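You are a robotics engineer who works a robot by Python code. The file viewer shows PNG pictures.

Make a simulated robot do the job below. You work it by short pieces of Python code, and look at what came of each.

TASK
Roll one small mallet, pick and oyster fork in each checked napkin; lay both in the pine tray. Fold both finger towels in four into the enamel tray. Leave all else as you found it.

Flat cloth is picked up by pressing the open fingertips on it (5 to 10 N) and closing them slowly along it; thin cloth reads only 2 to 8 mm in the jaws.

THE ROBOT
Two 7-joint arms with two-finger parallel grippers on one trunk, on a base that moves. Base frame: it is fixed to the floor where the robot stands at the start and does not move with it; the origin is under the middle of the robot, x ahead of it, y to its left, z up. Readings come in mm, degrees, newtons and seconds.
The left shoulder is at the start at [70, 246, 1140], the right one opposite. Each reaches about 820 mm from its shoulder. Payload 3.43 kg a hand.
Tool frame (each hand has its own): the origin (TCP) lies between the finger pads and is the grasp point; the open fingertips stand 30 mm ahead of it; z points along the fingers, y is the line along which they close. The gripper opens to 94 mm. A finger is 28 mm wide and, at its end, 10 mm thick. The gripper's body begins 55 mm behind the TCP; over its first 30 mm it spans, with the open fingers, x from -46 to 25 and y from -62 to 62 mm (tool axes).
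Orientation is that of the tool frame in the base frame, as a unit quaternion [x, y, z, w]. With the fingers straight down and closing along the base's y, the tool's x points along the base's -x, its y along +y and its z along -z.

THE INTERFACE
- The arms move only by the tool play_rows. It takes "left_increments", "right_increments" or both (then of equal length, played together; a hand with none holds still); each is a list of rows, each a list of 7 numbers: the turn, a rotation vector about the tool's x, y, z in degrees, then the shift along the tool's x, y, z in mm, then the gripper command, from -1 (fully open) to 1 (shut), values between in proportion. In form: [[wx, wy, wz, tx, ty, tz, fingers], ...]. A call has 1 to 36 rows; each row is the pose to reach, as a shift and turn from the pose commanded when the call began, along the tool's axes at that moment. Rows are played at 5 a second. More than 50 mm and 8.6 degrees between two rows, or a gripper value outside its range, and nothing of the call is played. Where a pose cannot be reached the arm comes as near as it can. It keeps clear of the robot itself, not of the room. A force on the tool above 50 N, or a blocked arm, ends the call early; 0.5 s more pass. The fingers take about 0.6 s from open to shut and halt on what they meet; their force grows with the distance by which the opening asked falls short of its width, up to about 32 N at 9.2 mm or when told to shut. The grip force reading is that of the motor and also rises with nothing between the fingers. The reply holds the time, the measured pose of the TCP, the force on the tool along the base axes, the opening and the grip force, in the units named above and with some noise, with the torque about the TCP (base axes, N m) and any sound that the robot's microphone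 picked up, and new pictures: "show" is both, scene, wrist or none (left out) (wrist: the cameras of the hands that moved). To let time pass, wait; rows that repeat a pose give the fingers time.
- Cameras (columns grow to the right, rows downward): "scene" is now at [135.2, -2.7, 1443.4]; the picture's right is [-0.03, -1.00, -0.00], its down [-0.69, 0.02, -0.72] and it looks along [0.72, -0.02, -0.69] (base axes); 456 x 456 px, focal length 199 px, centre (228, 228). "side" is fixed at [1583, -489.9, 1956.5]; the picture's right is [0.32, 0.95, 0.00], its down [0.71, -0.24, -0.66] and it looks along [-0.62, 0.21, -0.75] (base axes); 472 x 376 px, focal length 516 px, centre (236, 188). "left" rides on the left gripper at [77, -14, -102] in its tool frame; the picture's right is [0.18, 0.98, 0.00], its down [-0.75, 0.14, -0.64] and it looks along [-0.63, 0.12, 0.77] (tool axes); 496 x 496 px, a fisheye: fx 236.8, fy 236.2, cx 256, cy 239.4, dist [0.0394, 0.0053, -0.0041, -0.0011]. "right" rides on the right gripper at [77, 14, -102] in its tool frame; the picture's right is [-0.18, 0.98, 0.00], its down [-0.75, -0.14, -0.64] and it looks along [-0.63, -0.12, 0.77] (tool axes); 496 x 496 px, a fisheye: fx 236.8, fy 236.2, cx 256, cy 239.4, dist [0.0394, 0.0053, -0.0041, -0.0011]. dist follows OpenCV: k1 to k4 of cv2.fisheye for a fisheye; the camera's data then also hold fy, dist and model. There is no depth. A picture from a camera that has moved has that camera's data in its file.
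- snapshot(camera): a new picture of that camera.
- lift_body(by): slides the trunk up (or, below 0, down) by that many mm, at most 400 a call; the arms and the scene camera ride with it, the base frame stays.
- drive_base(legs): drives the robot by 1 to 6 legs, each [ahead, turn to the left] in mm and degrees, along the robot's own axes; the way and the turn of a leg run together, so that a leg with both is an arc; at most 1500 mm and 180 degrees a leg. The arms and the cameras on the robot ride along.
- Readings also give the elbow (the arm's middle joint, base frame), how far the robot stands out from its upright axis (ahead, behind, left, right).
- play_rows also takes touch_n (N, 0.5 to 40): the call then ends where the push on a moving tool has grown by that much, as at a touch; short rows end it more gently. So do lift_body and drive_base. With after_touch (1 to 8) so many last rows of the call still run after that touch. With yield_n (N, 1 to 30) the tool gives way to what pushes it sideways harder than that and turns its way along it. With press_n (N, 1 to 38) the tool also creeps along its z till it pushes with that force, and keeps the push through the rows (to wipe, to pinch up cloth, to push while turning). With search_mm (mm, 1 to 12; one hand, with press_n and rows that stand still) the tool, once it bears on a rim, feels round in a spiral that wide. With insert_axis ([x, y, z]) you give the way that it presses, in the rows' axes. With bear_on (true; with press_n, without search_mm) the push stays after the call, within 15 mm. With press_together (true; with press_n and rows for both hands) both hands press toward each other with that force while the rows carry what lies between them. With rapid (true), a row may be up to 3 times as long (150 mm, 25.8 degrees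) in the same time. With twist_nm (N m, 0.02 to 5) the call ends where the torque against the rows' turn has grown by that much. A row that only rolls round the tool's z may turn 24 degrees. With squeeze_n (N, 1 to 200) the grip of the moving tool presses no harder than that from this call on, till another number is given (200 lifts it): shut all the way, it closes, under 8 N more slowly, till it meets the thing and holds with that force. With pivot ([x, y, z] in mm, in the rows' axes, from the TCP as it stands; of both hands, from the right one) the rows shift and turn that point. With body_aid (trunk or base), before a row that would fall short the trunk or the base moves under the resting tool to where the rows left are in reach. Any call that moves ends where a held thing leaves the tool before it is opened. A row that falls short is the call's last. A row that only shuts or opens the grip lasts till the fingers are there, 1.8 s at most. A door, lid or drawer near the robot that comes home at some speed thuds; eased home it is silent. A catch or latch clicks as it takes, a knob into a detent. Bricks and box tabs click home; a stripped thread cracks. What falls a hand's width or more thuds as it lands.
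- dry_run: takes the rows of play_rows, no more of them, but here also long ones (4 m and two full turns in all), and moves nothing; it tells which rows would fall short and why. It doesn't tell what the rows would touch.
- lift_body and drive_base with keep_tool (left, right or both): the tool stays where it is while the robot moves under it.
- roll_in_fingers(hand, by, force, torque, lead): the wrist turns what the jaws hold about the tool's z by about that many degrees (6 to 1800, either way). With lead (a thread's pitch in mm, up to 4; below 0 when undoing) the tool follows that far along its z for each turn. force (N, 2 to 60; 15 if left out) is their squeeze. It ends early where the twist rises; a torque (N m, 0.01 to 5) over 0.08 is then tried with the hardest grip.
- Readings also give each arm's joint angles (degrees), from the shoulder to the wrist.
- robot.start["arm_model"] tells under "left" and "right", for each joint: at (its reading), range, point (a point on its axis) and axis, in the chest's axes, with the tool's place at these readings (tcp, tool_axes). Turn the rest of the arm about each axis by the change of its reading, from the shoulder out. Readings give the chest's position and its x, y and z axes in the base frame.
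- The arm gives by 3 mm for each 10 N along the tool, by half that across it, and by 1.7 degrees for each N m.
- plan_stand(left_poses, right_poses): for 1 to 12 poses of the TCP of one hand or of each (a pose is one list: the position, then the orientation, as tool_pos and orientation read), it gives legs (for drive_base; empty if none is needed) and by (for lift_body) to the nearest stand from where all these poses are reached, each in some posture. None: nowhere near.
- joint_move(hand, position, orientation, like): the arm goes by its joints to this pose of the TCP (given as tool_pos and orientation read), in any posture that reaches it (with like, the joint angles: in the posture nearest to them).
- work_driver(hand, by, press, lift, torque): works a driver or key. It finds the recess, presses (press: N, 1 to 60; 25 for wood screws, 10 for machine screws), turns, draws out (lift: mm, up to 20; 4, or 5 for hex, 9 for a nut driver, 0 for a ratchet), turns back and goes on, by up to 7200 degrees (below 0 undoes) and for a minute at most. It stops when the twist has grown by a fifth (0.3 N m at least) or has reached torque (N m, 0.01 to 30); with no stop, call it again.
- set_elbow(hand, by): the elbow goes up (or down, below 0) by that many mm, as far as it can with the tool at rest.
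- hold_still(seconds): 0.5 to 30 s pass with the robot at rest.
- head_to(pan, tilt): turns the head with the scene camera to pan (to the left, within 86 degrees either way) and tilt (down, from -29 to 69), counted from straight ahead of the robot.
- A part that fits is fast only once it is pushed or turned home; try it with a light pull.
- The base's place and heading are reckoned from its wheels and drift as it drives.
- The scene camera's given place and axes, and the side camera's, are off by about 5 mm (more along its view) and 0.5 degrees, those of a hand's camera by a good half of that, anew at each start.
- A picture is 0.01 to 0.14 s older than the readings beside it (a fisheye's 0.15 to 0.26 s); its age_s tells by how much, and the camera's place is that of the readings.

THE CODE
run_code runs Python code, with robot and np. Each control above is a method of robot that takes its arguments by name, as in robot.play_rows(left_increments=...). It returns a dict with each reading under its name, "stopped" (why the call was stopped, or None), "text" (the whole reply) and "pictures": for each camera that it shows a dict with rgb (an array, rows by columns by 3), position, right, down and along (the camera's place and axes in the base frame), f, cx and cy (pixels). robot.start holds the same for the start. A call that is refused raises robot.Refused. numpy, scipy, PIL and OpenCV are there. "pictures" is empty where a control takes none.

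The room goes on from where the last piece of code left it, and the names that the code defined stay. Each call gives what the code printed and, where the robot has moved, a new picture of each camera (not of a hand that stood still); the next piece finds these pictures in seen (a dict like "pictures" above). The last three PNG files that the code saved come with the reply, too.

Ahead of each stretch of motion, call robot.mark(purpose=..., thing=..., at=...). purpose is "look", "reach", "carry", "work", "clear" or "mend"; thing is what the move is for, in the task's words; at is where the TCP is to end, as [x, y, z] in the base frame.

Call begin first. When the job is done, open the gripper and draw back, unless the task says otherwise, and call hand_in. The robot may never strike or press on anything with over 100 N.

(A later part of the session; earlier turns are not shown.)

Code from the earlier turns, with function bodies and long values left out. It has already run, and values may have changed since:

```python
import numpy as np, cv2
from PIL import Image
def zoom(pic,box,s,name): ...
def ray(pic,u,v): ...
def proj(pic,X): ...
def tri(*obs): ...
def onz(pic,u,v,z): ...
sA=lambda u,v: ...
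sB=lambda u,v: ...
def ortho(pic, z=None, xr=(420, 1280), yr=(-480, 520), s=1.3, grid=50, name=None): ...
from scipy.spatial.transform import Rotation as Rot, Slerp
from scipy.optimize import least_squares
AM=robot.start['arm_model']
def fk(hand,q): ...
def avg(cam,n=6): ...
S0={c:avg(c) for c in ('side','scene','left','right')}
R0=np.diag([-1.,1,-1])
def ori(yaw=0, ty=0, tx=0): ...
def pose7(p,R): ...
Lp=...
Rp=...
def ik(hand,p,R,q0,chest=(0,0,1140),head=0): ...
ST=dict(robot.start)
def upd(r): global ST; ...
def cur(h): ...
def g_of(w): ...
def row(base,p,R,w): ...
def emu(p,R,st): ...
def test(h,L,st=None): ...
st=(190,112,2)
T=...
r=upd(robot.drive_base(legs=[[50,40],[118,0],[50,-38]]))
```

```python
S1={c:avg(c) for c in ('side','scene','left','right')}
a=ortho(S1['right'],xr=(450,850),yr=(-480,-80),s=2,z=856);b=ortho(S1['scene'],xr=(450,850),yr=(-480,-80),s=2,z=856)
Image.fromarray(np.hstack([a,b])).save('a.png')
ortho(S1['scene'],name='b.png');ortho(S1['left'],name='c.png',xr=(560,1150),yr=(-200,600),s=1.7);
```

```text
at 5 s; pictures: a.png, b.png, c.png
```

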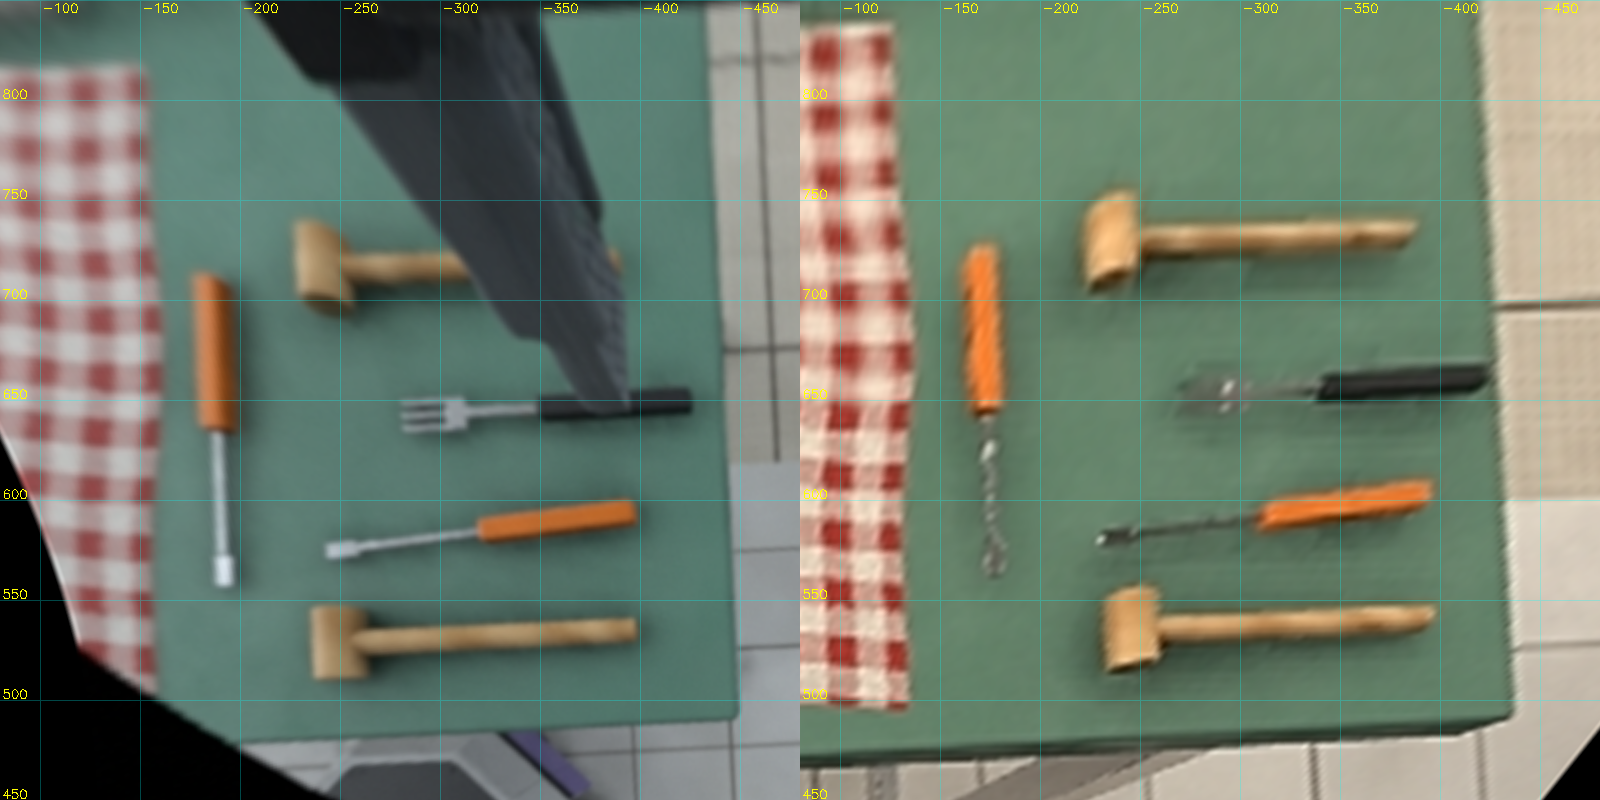

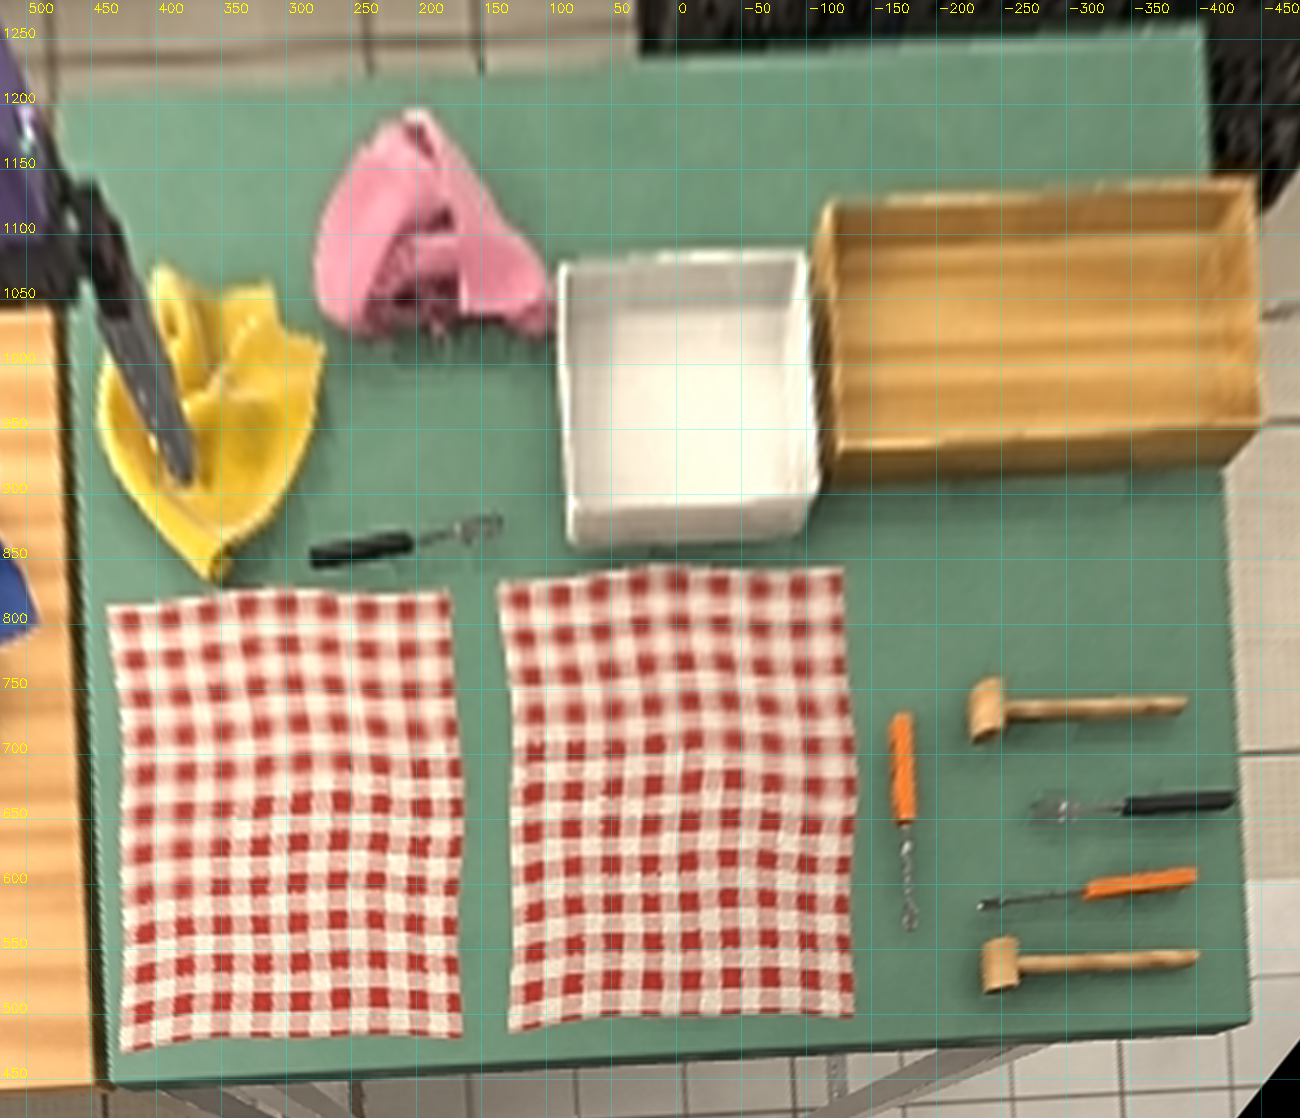

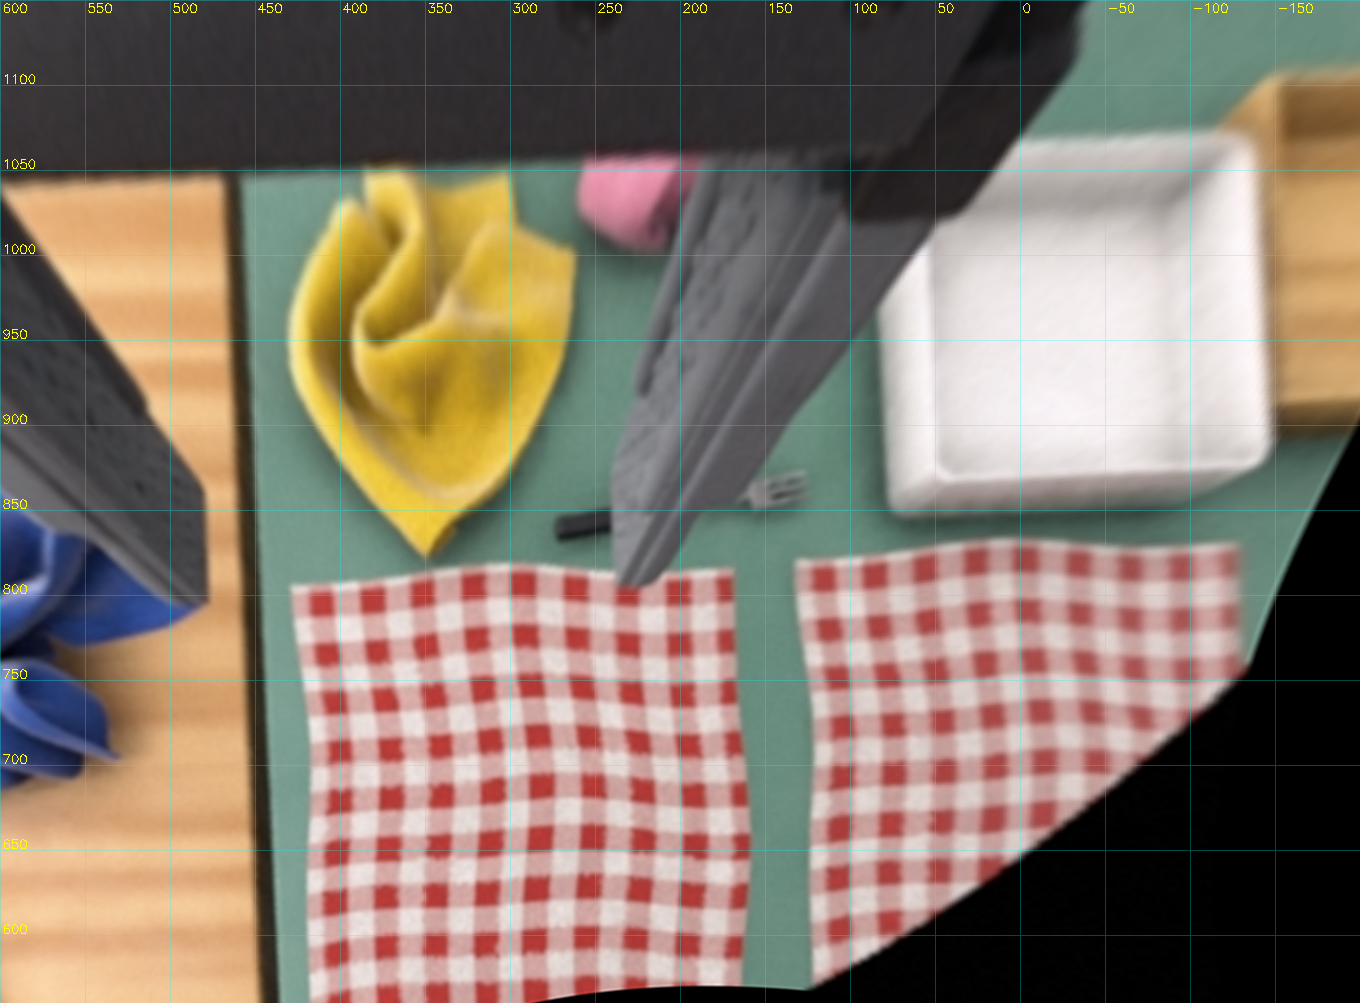

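```python
from scipy.interpolate import PchipInterpolator
W={'left':94.,'right':94.}
def base_of(h):
    return cur(h)
def make(wp,v=46,w=8.0,ease=True,hold=0):
    # wp: {hand:[(p,R,width),...]} ; None keeps the former value
    K={};n=None
    for h,L in wp.items():
        p,R=base_of(h);g=W[h];ks=[np.r_[p,0,0,0,g]];Rb=R;Rs=[R]
        for a in L:
            p=np.array(a[0],float) if a[0] is not None else p
            R=a[1] if len(a)>1 and a[1] is not None else R
            g=a[2] if len(a)>2 and a[2] is not None else g
            ks.append(np.r_[p,np.degrees(Rot.from_matrix(Rb.T@R).as_rotvec()),g])
        K[h]=np.array(ks)
    cost=np.max([np.maximum(np.maximum(np.linalg.norm(np.diff(k[:,:3],axis=0),axis=1)/v,np.linalg.norm(np.diff(k[:,3:6],axis=0),axis=1)/w),np.abs(np.diff(k[:,6]))/40) for k in K.values()],0)
    t=np.r_[0,np.cumsum(np.maximum(cost,.05))]
    td=np.linspace(0,t[-1],600)
    D={h:PchipInterpolator(t,k)(td) for h,k in K.items()}
    c=np.max([np.maximum(np.maximum(np.linalg.norm(np.diff(d[:,:3],axis=0),axis=1)/v,np.linalg.norm(np.diff(d[:,3:6],axis=0),axis=1)/w),np.abs(np.diff(d[:,6]))/40) for d in D.values()],0)
    s=np.r_[0,np.cumsum(np.maximum(c,1e-6))];T=s[-1]
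    if ease and T>1.5:
        m=max(0,int(np.ceil(T-1.5)));st=np.array([.55]+[1]*m+[.65,.3])
    else: st=np.ones(max(1,int(np.ceil(T))))
    u=np.cumsum(st)/st.sum()*T
    out={}
    for h,d in D.items():
        p0,Rb=base_of(h)
        q=np.stack([np.interp(u,s,d[:,i]) for i in range(7)],1)
        rows=[[float(x) for x in np.r_[a[3:6],Rb.T@(a[:3]-p0),g_of(a[6])]] for a in q]
        out[h+'_increments']=rows+[rows[-1]]*hold
    return out,{h:k[-1,6] for h,k in K.items()}
def rep(r,hands=('left','right')):
    print('t',r['t'],'stopped',r['stopped'])
    for h in hands:
        R=Rot.from_quat(r[h+'_orientation']).as_matrix()
        print(' ',h,np.round(r[h+'_tool_pos'],1),'z',R[:,2].round(2),'y',R[:,1].round(2),'F',r[h+'_contact_force'],'w',r[h+'_grip_width'],'gf',r[h+'_grip_force'],'q',np.round(r[h+'_joint angles']))
    for l in r['text'].split('\n'):
        k=l.split(':')[0]
        if not(k.startswith('left_') or k.startswith('right_') or k in('t','trunk travel left (down, up)','robot x, y, heading','stands out','chest position','chest axes','head pan, tilt')): print('  >',l)
def go(v=46,w=8.0,ease=True,hold=0,dry=False,force=False,left=None,right=None,**kw):
    wp={h:L for h,L in (('left',left),('right',right)) if L}
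    rows,wn=make(wp,v,w,ease,hold)
    n=len(next(iter(rows.values())))
    if n>36: raise Exception('too many rows %d'%n)
    d=robot.dry_run(**rows)['text']
    if dry: print(n,d);return 'every row is in reach' in d
    if 'every row is in reach' not in d and not force: raise Exception(d)
    r=upd(robot.play_rows(**rows,**kw));W.update(wn);rep(r,list(wp));return r
def grip(hands,w,**kw):
    if isinstance(hands,str): hands=[hands]
    r=upd(robot.play_rows(**{h+'_increments':[[0,0,0,0,0,0,g_of(w)]] for h in hands},**kw))
    for h in hands: W[h]=w
    rep(r,hands);return r
robot.mark(purpose='reach',thing='pick',at=[588,-343,881])
go(right=[((588,-375,985),ori(70),55),((588,-343,925),ori(96.5),38)])
```

```text
t 8.3 stopped None
  right [ 588.8 -343.3  924.8] z [-0. -0. -1.] y [-0.99 -0.12  0.  ] F [1.9, -1.5, 0.6] w 39.5 gf 0.1 q [ 153.   15.  -32.  114.   15.  -40. -122.]
  > right joints allow a turn about the tool's z of: [330.0, -90.0]
at 8 s; pictures: scene, right, side
```

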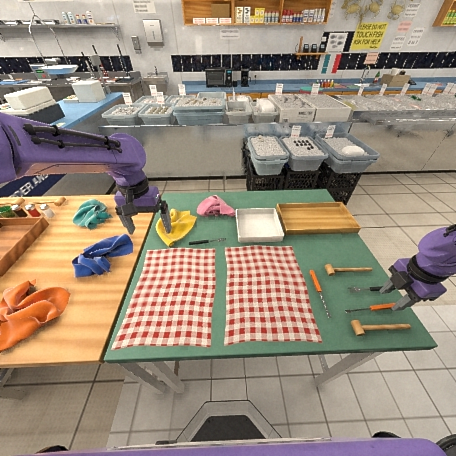

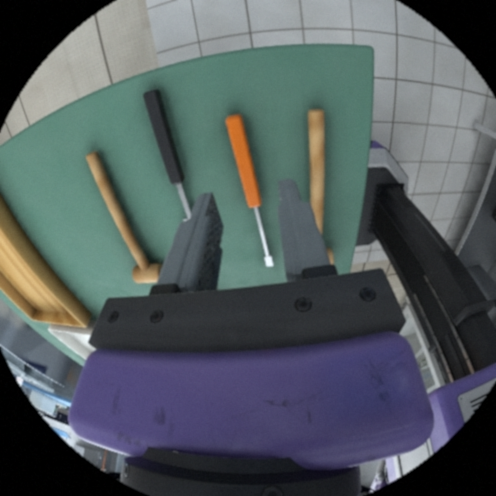

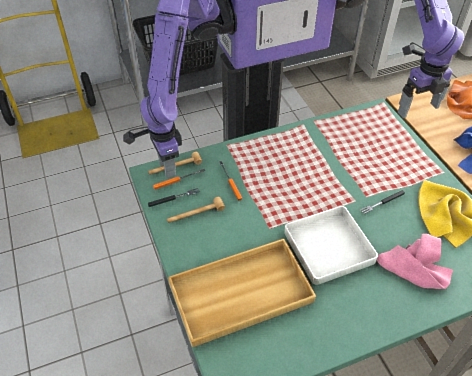

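```python
p=avg('right',3)
ortho(p,xr=(480,780),yr=(-460,-160),s=3,z=857,name='a.png',grid=20)
print(tri((p,234,116),(S1['right'],321,137)),tri((p,254,207),(S1['right'],381,128)),tri((p,373,47),(S1['right'],267,52)))
```

```text
(array([ 603.2, -387.6,  825.2]), [0.7, 0.7]) (array([ 592.1, -304.8,  835.3]), [2.1, 2.1]) (array([ 489.2, -445.5,  827.3]), [0.5, 0.5])
at 8 s; pictures: a.png
```

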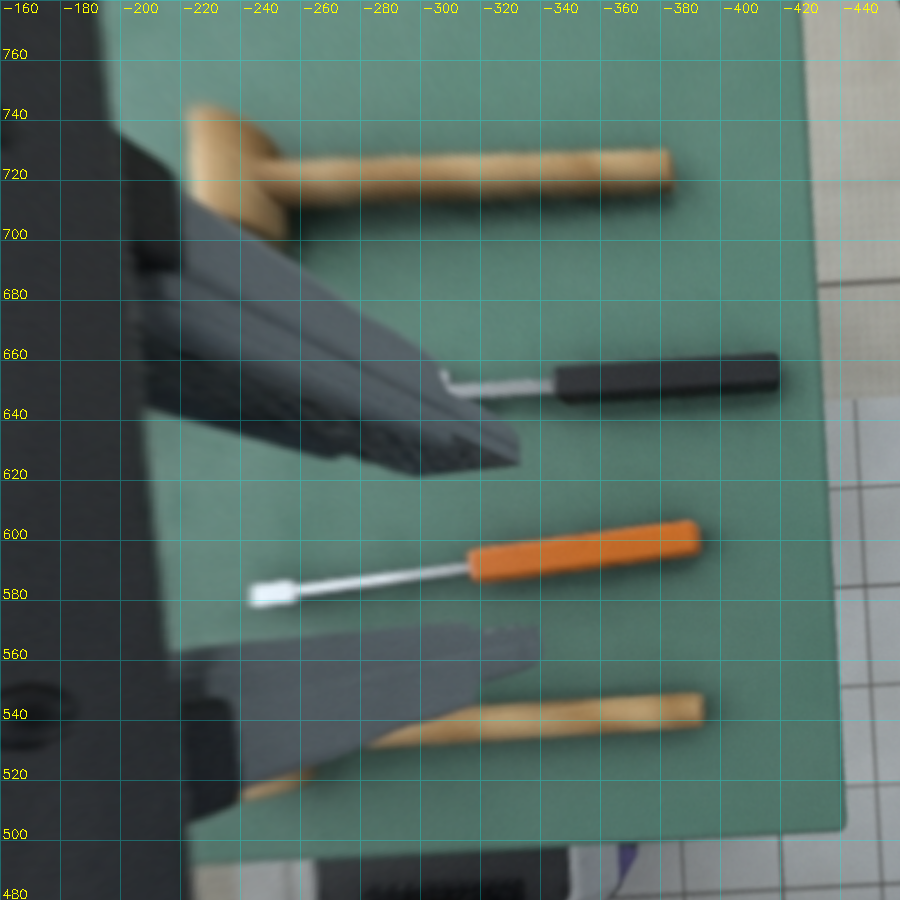

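```python
S2={'right':p}
def down(hands,dz,touch=4,up=1.5,step=4.5,xy=None,wclose=None,**kw):
    # straight down (base z) until touch; then ease up and maybe close
    if isinstance(hands,str): hands=[hands]
    n=int(np.ceil(dz/step));a={};aft=0
    for h in hands:
        p0,R=cur(h);d=R.T@np.array([0,0,-1.])
        e=np.zeros(3) if xy is None else R.T@np.r_[np.array(xy)-p0[:2],0]
        rows=[[0,0,0,*[float(x) for x in d*dz*(i+1)/n+e*min(1,(i+1)/3)],g_of(W[h])] for i in range(n)]
        a[h+'_increments']=rows
    r=upd(robot.play_rows(**a,touch_n=touch,**kw));rep(r,hands);return r
go(right=[((592.5,-341,895),None,36)],v=30)
r=down('right',30)
```

```text
t 9.3 stopped None
  right [ 592.4 -340.8  894.8] z [ 0.  0. -1.] y [-0.99 -0.12 -0.  ] F [1.7, -1.7, 0.6] w 36.5 gf 0.1 q [ 148.   18.  -30.  114.   14.  -36. -124.]
  > right joints allow a turn about the tool's z of: [330.0, -100.0]
t 11.4 stopped stopped in row 7 (right hand): the force on the tool changed by as much as was asked; the commanded pose now lies on the row's line, as far along as the tool got
  right [ 592.8 -340.9  869.7] z [ 0.  0. -1.] y [-0.99 -0.12 -0.  ] F [0.0, 0.0, 0.6] w 36.5 gf 0.0 q [ 144.   20.  -29.  112.   12.  -32. -124.]
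  > right joints allow a turn about the tool's z of: [330.0, -110.0]
  > stopped in row 7 (right hand): the force on the tool changed by as much as was asked; the commanded pose now lies on the row's line, as far along as the tool got
at 11 s; pictures: scene, right, side
```

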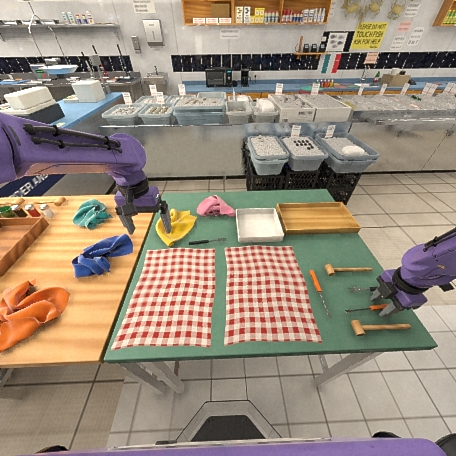

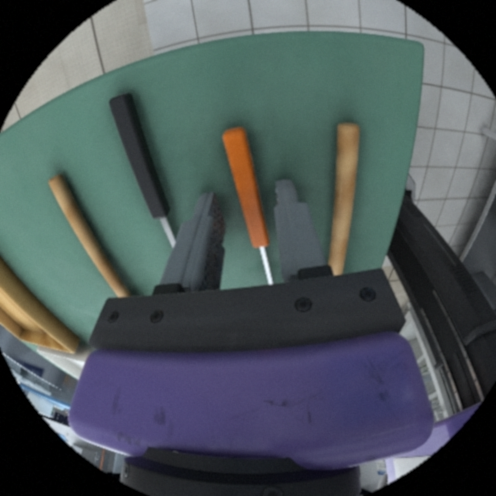

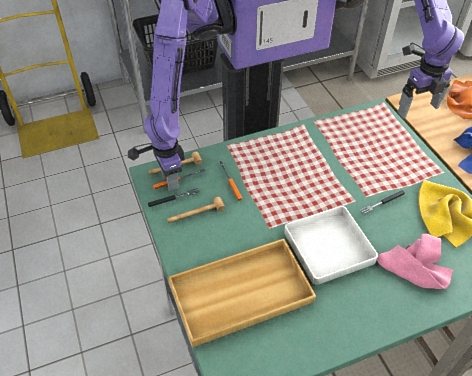

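```python
S3={'right':avg('right',3)}
print(tri((S2['right'],373,47),(S3['right'],423,42)))
ZT=839.7
ims=[ortho(q,xr=(470,770),yr=(-470,-170),s=1.8,z=ZT+7,grid=20) for q in (S1['right'],S2['right'],S3['right'])]
Image.fromarray(np.hstack(ims)).save('a.png')
zoom(S3['right'],(150,100,380,300),4,'b.png')
```

```text
(array([ 496.5, -442.9,  843.3]), [0.3, 0.3])
at 11 s; pictures: a.png, b.png
```

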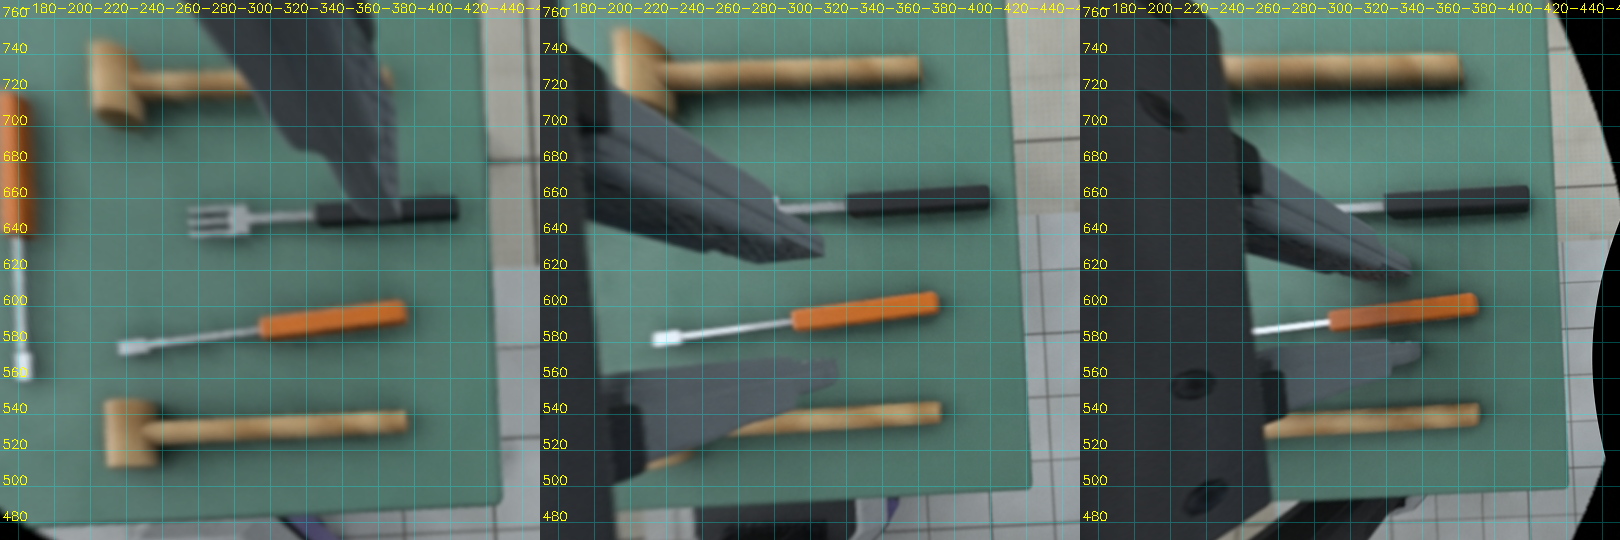

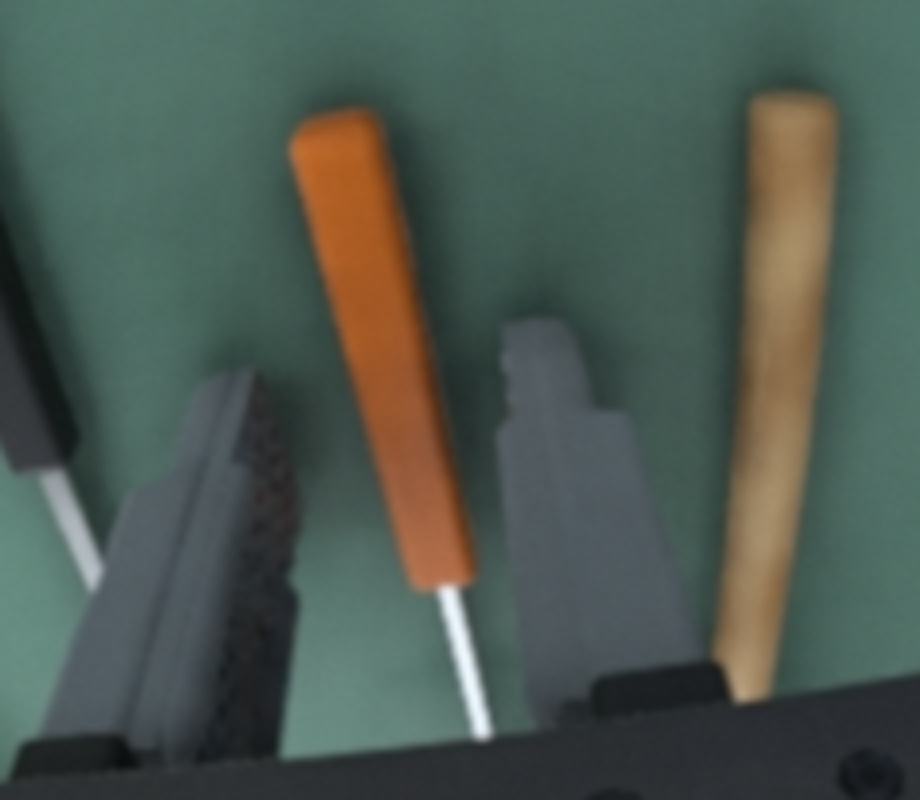

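```python
r=upd(robot.play_rows(right_increments=[[0,0,0,0,0,-1,g_of(26)],[0,0,0,0,0,-1,g_of(14)],[0,0,0,0,0,-1,1],[0,0,0,0,0,-1,1],[0,0,0,0,0,-1,1]],squeeze_n=18));W['right']=0;rep(r,['right'])
def feat(im):
    f=im.astype(np.float32);s=f.sum(-1)+30
    return ((f[...,0]-f[...,1])/s).astype(np.float32)
def fmask(im):
    f=im.astype(np.float32);s=f.sum(-1)+30
    g=(f[...,0]-f[...,1])/s
    return (np.clip((g+0.10)/0.08,0,1)+np.clip(g/0.25,0,1)).astype(np.float32)
def patch(pic,c,hw,z): return ortho(pic,z=z,xr=(c[0]-hw,c[0]+hw),yr=(c[1]-hw,c[1]+hw),s=2,grid=0)
FE=[(498,-138,841),(488,128,841),(485,166,841),(474,437,841),(848,-130,841),(838,137,841),(830,175,841),(820,442,841),(596,-330,847),(540,-385,847),(735,-175,847),(740,-380,847),(660,-135,841),(660,150,841)]
views={'sc0':S0['scene'],'l0':S0['left'],'r0':S0['right'],'sd':S1['side'],'sc1':S1['scene'],'l1':S1['left'],'r1':S1['right'],'r2':S2['right'],'r3':S3['right']}
obs=[]
for i,c in enumerate(FE):
    T=fmask(patch(S1['scene'],c,28,c[2]))
    out=[]
    for k,pic in views.items():
        uv=proj(pic,np.array(c,float));H,Wd=pic['rgb'].shape[:2]
        if not(0<uv[0]<Wd and 0<uv[1]<H): continue
        m=cv2.matchTemplate(fmask(patch(pic,c,28+32,c[2])),T,cv2.TM_CCOEFF_NORMED)
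        _,mx,_,loc=cv2.minMaxLoc(m)
        d=np.array([-(loc[1]-64)/2,-(loc[0]-64)/2,0])
        if mx>0.85:
            obs.append((k,i,proj(pic,np.array(c)+d)));out.append((k,tuple(d[:2]),round(mx,2)))
    print(c,[(a,(float(b[0]),float(b[1])),m) for a,b,m in out])
```

```text
t 13.8 stopped None
  right [ 592.2 -341.   870.7] z [ 0. -0. -1.] y [-0.99 -0.11  0.  ] F [-0.1, 0.3, 0.6] w 11.2 gf 15.3 q [ 145.   20.  -29.  112.   12.  -32. -124.]
  > right joints allow a turn about the tool's z of: [330.0, -110.0]
(498, -138, 841) [('sc0', (0.5, -0.5), 0.92), ('l0', (-7.5, -9.0), 0.94), ('sd', (-13.0, -5.5), 0.93), ('sc1', (0.0, 0.0), 1.0)]
(488, 128, 841) [('sc0', (2.0, 0.0), 0.97), ('l0', (-3.5, -12.5), 0.92), ('sd', (-7.5, -13.0), 0.85), ('sc1', (0.0, 0.0), 1.0)]
(485, 166, 841) [('sc0', (2.5, -1.0), 0.96), ('l0', (-3.5, -10.0), 0.93), ('sd', (-7.5, -12.0), 0.85), ('sc1', (0.0, 0.0), 1.0)]
(474, 437, 841) [('sc0', (4.0, -2.0), 0.97), ('l0', (-3.0, -11.0), 0.95), ('sd', (-9.0, -17.5), 0.91), ('sc1', (0.0, 0.0), 1.0)]
(848, -130, 841) [('sc0', (4.5, -1.5), 0.99), ('l0', (-17.0, -12.0), 0.94), ('r0', (-21.5, -13.5), 0.95), ('sd', (-23.5, -6.5), 0.98), ('sc1', (0.0, 0.0), 1.0), ('l1', (-16.5, -9.0), 0.98), ('r1', (-18.0, -4.5), 0.99)]
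(838, 137, 841) [('sc0', (4.5, -1.0), 0.99), ('l0', (-12.0, -15.0), 0.99), ('sd', (-21.5, -13.0), 0.98), ('sc1', (0.0, 0.0), 1.0), ('l1', (-14.5, -11.0), 0.98)]
(830, 175, 841) [('sc0', (4.5, -2.5), 0.99), ('l0', (-11.0, -14.0), 0.99), ('sd', (-20.0, -14.0), 0.99), ('sc1', (0.0, 0.0), 1.0), ('l1', (-14.5, -10.0), 0.98)]
(820, 442, 841) [('sd', (-17.5, -19.0), 0.98), ('sc1', (0.0, 0.0), 1.0), ('l1', (-11.5, -11.0), 0.97)]
(596, -330, 847) [('sc0', (3.0, -1.0), 0.96), ('r0', (-12.0, -5.0), 0.95), ('sd', (-16.5, -4.0), 0.94), ('sc1', (0.0, 0.0), 1.0), ('r1', (-9.0, 1.0), 0.97), ('r2', (-3.0, 1.5), 0.89)]
(540, -385, 847) [('sc0', (3.0, 1.5), 0.96), ('r0', (-11.5, 2.5), 0.97), ('sd', (-17.5, 4.0), 0.93), ('sc1', (0.0, 0.0), 1.0), ('r1', (-9.0, 9.0), 0.96), ('r2', (-4.5, 13.0), 0.93), ('r3', (-5.0, 14.0), 0.93)]
(735, -175, 847) [('sc0', (5.5, -0.5), 0.99), ('l0', (-15.0, -9.0), 0.96), ('sd', (-21.0, -6.0), 0.98), ('sc1', (0.0, 0.0), 1.0), ('r1', (-14.5, -4.0), 0.92)]
(740, -380, 847) [('sc0', (3.5, 0.5), 0.96), ('sd', (-23.0, 4.0), 0.98), ('sc1', (0.0, 0.0), 1.0), ('r2', (-9.0, 13.5), 0.93), ('r3', (-9.0, 13.5), 0.95)]
(660, -135, 841) [('sc0', (3.0, -0.5), 0.99), ('l0', (-11.5, -10.5), 1.0), ('sd', (-18.0, -6.0), 0.99), ('sc1', (0.0, 0.0), 1.0), ('r1', (-11.0, -0.5), 0.94)]
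(660, 150, 841) [('sc0', (3.5, -1.5), 0.99), ('l0', (-8.0, -12.5), 0.98), ('sd', (-16.0, -13.0), 0.99), ('sc1', (0.0, 0.0), 1.0), ('l1', (-11.5, -9.5), 0.98)]
at 14 s; pictures: scene, right, side
```

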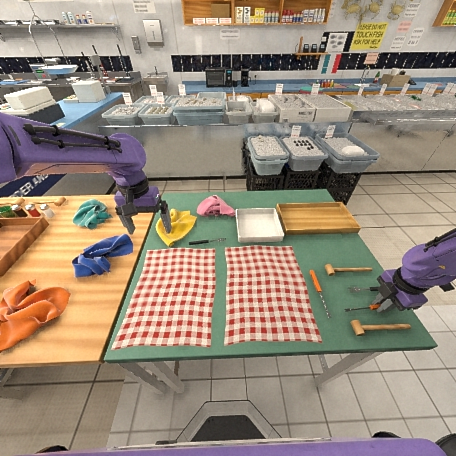

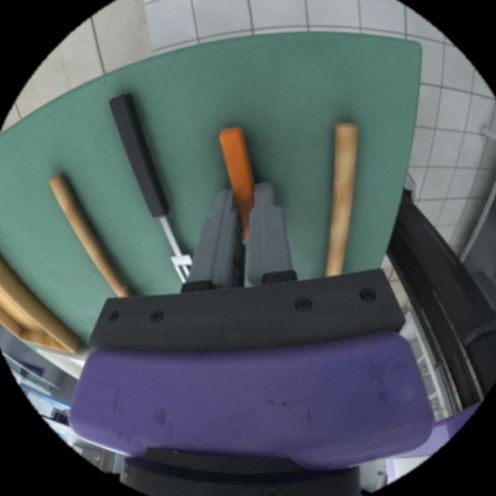

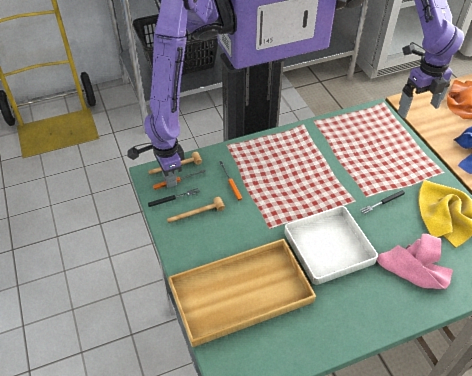

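```python
S4=avg('right',3)
CAM={'sc0':'scene','sc1':'scene','l0':'left','l1':'left','r0':'right','r1':'right','r2':'right','r3':'right','sd':'side'}
names=['scene','left','right','side']
def corr(pic,e,drift=None):
    o=dict(pic);M=np.stack([pic['right'],pic['down'],pic['along']],1)
    pos=pic['position']+M@e[:3];M=M@Rot.from_rotvec(np.radians(e[3:])).as_matrix()
    if drift is not None:
        Rz=Rot.from_euler('z',drift[2],degrees=True).as_matrix();c=np.array([184,111,0.])
        pos=Rz@(pos-c)+c+[drift[0],drift[1],0];M=Rz@M
    o['position']=pos;o['right'],o['down'],o['along']=M.T;return o
sig={'scene':[4,4,7,.5,.5,.5],'side':[4,4,7,.5,.5,.5],'left':[2,2,3.5,.3,.3,.3],'right':[2,2,3.5,.3,.3,.3]}
ptool,Rtool=cur('right')
def res(x):
    E={n:x[6*i:6*i+6] for i,n in enumerate(names)};dr=x[24:27];pts=x[27:].reshape(-1,2);r=[]
    V={k:corr(v,E[CAM[k]],dr if k in('sc0','l0','r0','sd') else None) for k,v in views.items()}
    for k,i,uv in obs:
        r+=list((proj(V[k],np.r_[pts[i],FE[i][2]])-uv)/(0.5 if CAM[k] in('scene','side') else 0.9))
    for n in names: r+=list(E[n]/sig[n])
    r+=list(dr/[4,4,.4])
    q=onz(corr(S4,E['right']),232,133,849);r.append((Rtool.T@(q-ptool))[1]/0.6)
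    return np.array(r)
x0=np.r_[np.zeros(27),np.array(FE,float)[:,:2].ravel()]
s=least_squares(res,x0,loss='soft_l1');E={n:s.x[6*i:6*i+6] for i,n in enumerate(names)};DR=s.x[24:27]
print({k:v.round(2) for k,v in E.items()},DR.round(2),np.sqrt(np.mean(s.fun**2)))
def fix(pic,cam): return corr(pic,E[cam],DR if cam=='side' else None)
def look(cam,n=4): return fix(avg(cam,n),cam)
ortho(fix(S1['side'],'side'),z=841,name='a.png',xr=(440,1160),yr=(-460,480),s=1.6);
ims=[ortho(fix(q,'right'),xr=(490,770),yr=(-440,-140),s=2.5,z=ZT+7,grid=20) for q in (S1['right'],S2['right'])]
Image.fromarray(np.hstack(ims)).save('b.png')
```

```text
{'scene': array([ 5.77,  2.2 , 12.03, -0.61, -0.1 ,  0.48]), 'left': array([ 1.74, -0.32,  5.55, -0.09,  0.14, -0.01]), 'right': array([ 2.63, -0.73,  0.56, -0.17,  0.37,  0.1 ]), 'side': array([ 0.22,  2.37, -1.71, -0.07,  0.25,  0.1 ])} [-0.14  2.86  0.24] 0.6759576608516265
at 14 s; pictures: a.png, b.png
```

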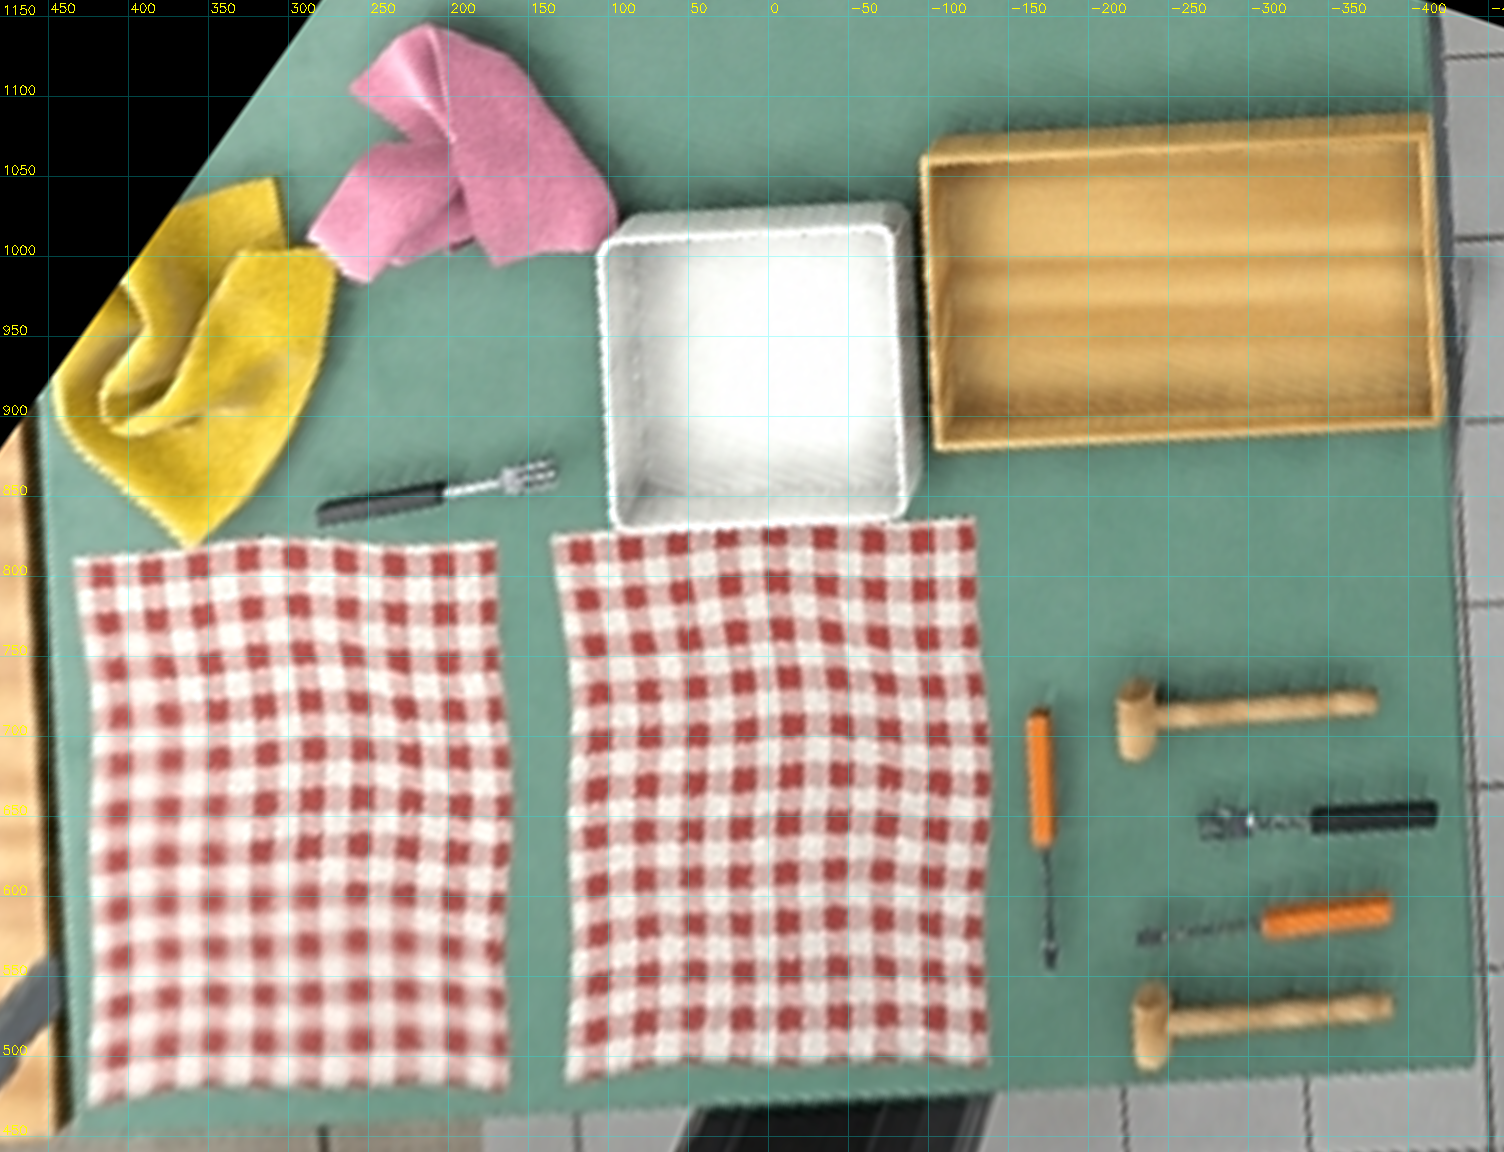

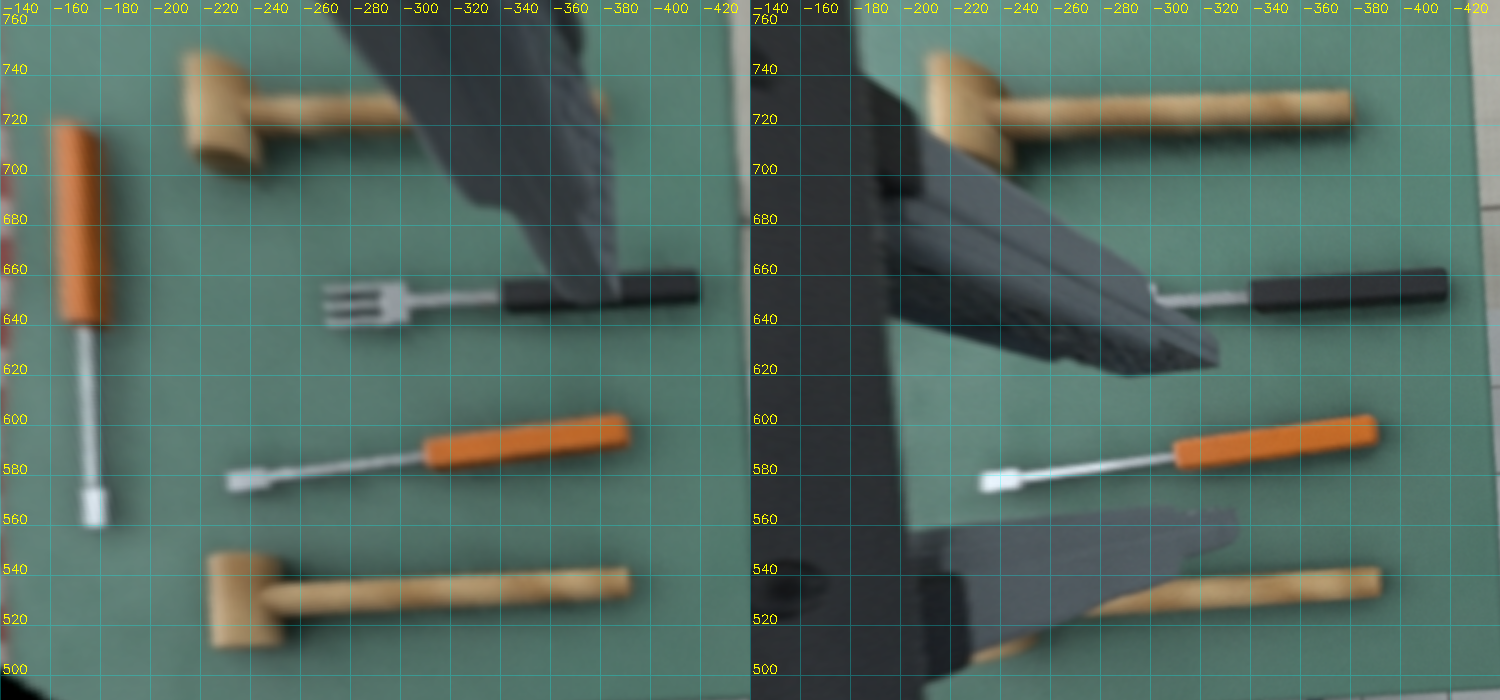

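```python
robot.mark(purpose='carry',thing='pick',at=[596.5,-46,873])
go(right=[((592.5,-335,905),None),((594,-200,925),ori(94)),((596.5,-55,905),ori(92)),((596.5,-46,873),ori(92))],v=42)
grip('right',19)
robot.mark(purpose='reach',thing='oyster fork',at=[652.5,-365,871])
go(right=[((597,-50,905),None,20),((625,-200,930),None,36),((652.5,-358,912),ori(92),36),((652.5,-365,871.3),ori(92),34)],v=42)
```

```text
t 16.5 stopped None
  right [595.6 -46.  873.1] z [ 0.  0. -1.] y [-1.   -0.03 -0.  ] F [0.1, -0.3, -0.2] w 11.2 gf 16.1 q [147. -13.   8. 123.  23. -26. -84.]
  > right joints allow a turn about the tool's z of: [20.0, -170.0]
t 16.8 stopped None
  right [596.  -46.  872.9] z [ 0.  0. -1.] y [-1.   -0.03 -0.  ] F [0.1, -0.2, 0.0] w 19.2 gf 0.0 q [147. -13.   8. 123.  23. -27. -84.]
  > right joints allow a turn about the tool's z of: [20.0, -170.0]
t 19.6 stopped None
  right [ 652.4 -365.5  870.9] z [-0.01 -0.   -1.  ] y [-1.   -0.04  0.01] F [0.2, 0.1, 0.1] w 34.2 gf 0.0 q [ 138.   25.  -24.   96.    9.  -42. -110.]
  > right joints allow a turn about the tool's z of: [310.0, -110.0]
at 20 s; pictures: scene, right, side
```

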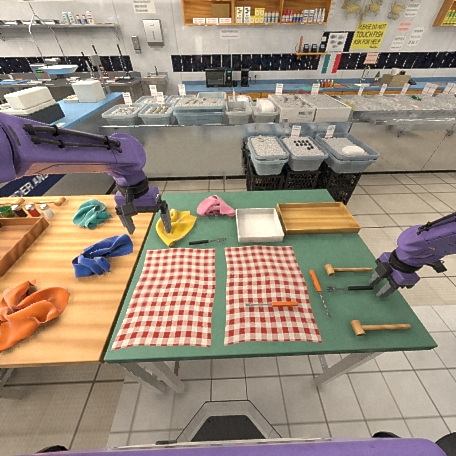

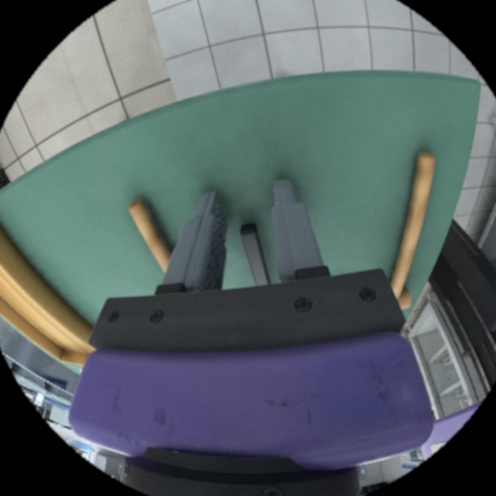

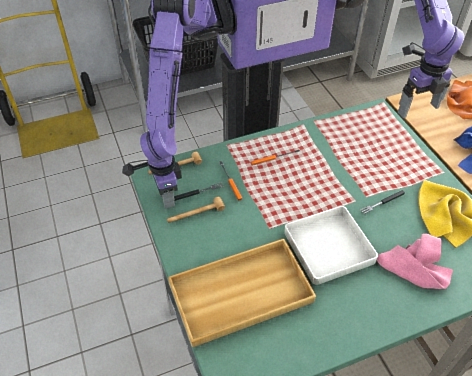

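```python
a=ortho(look('scene'),xr=(480,780),yr=(-450,130),s=2.5,z=ZT+7,grid=20);b=ortho(look('side'),xr=(480,780),yr=(-450,130),s=2.5,z=ZT+7,grid=20)
Image.fromarray(np.vstack([a,b])).save('a.png')
ortho(look('right'),xr=(490,770),yr=(-440,-140),s=2.5,z=ZT+7,grid=20,name='b.png');
```

```text
at 20 s; pictures: a.png, b.png
```

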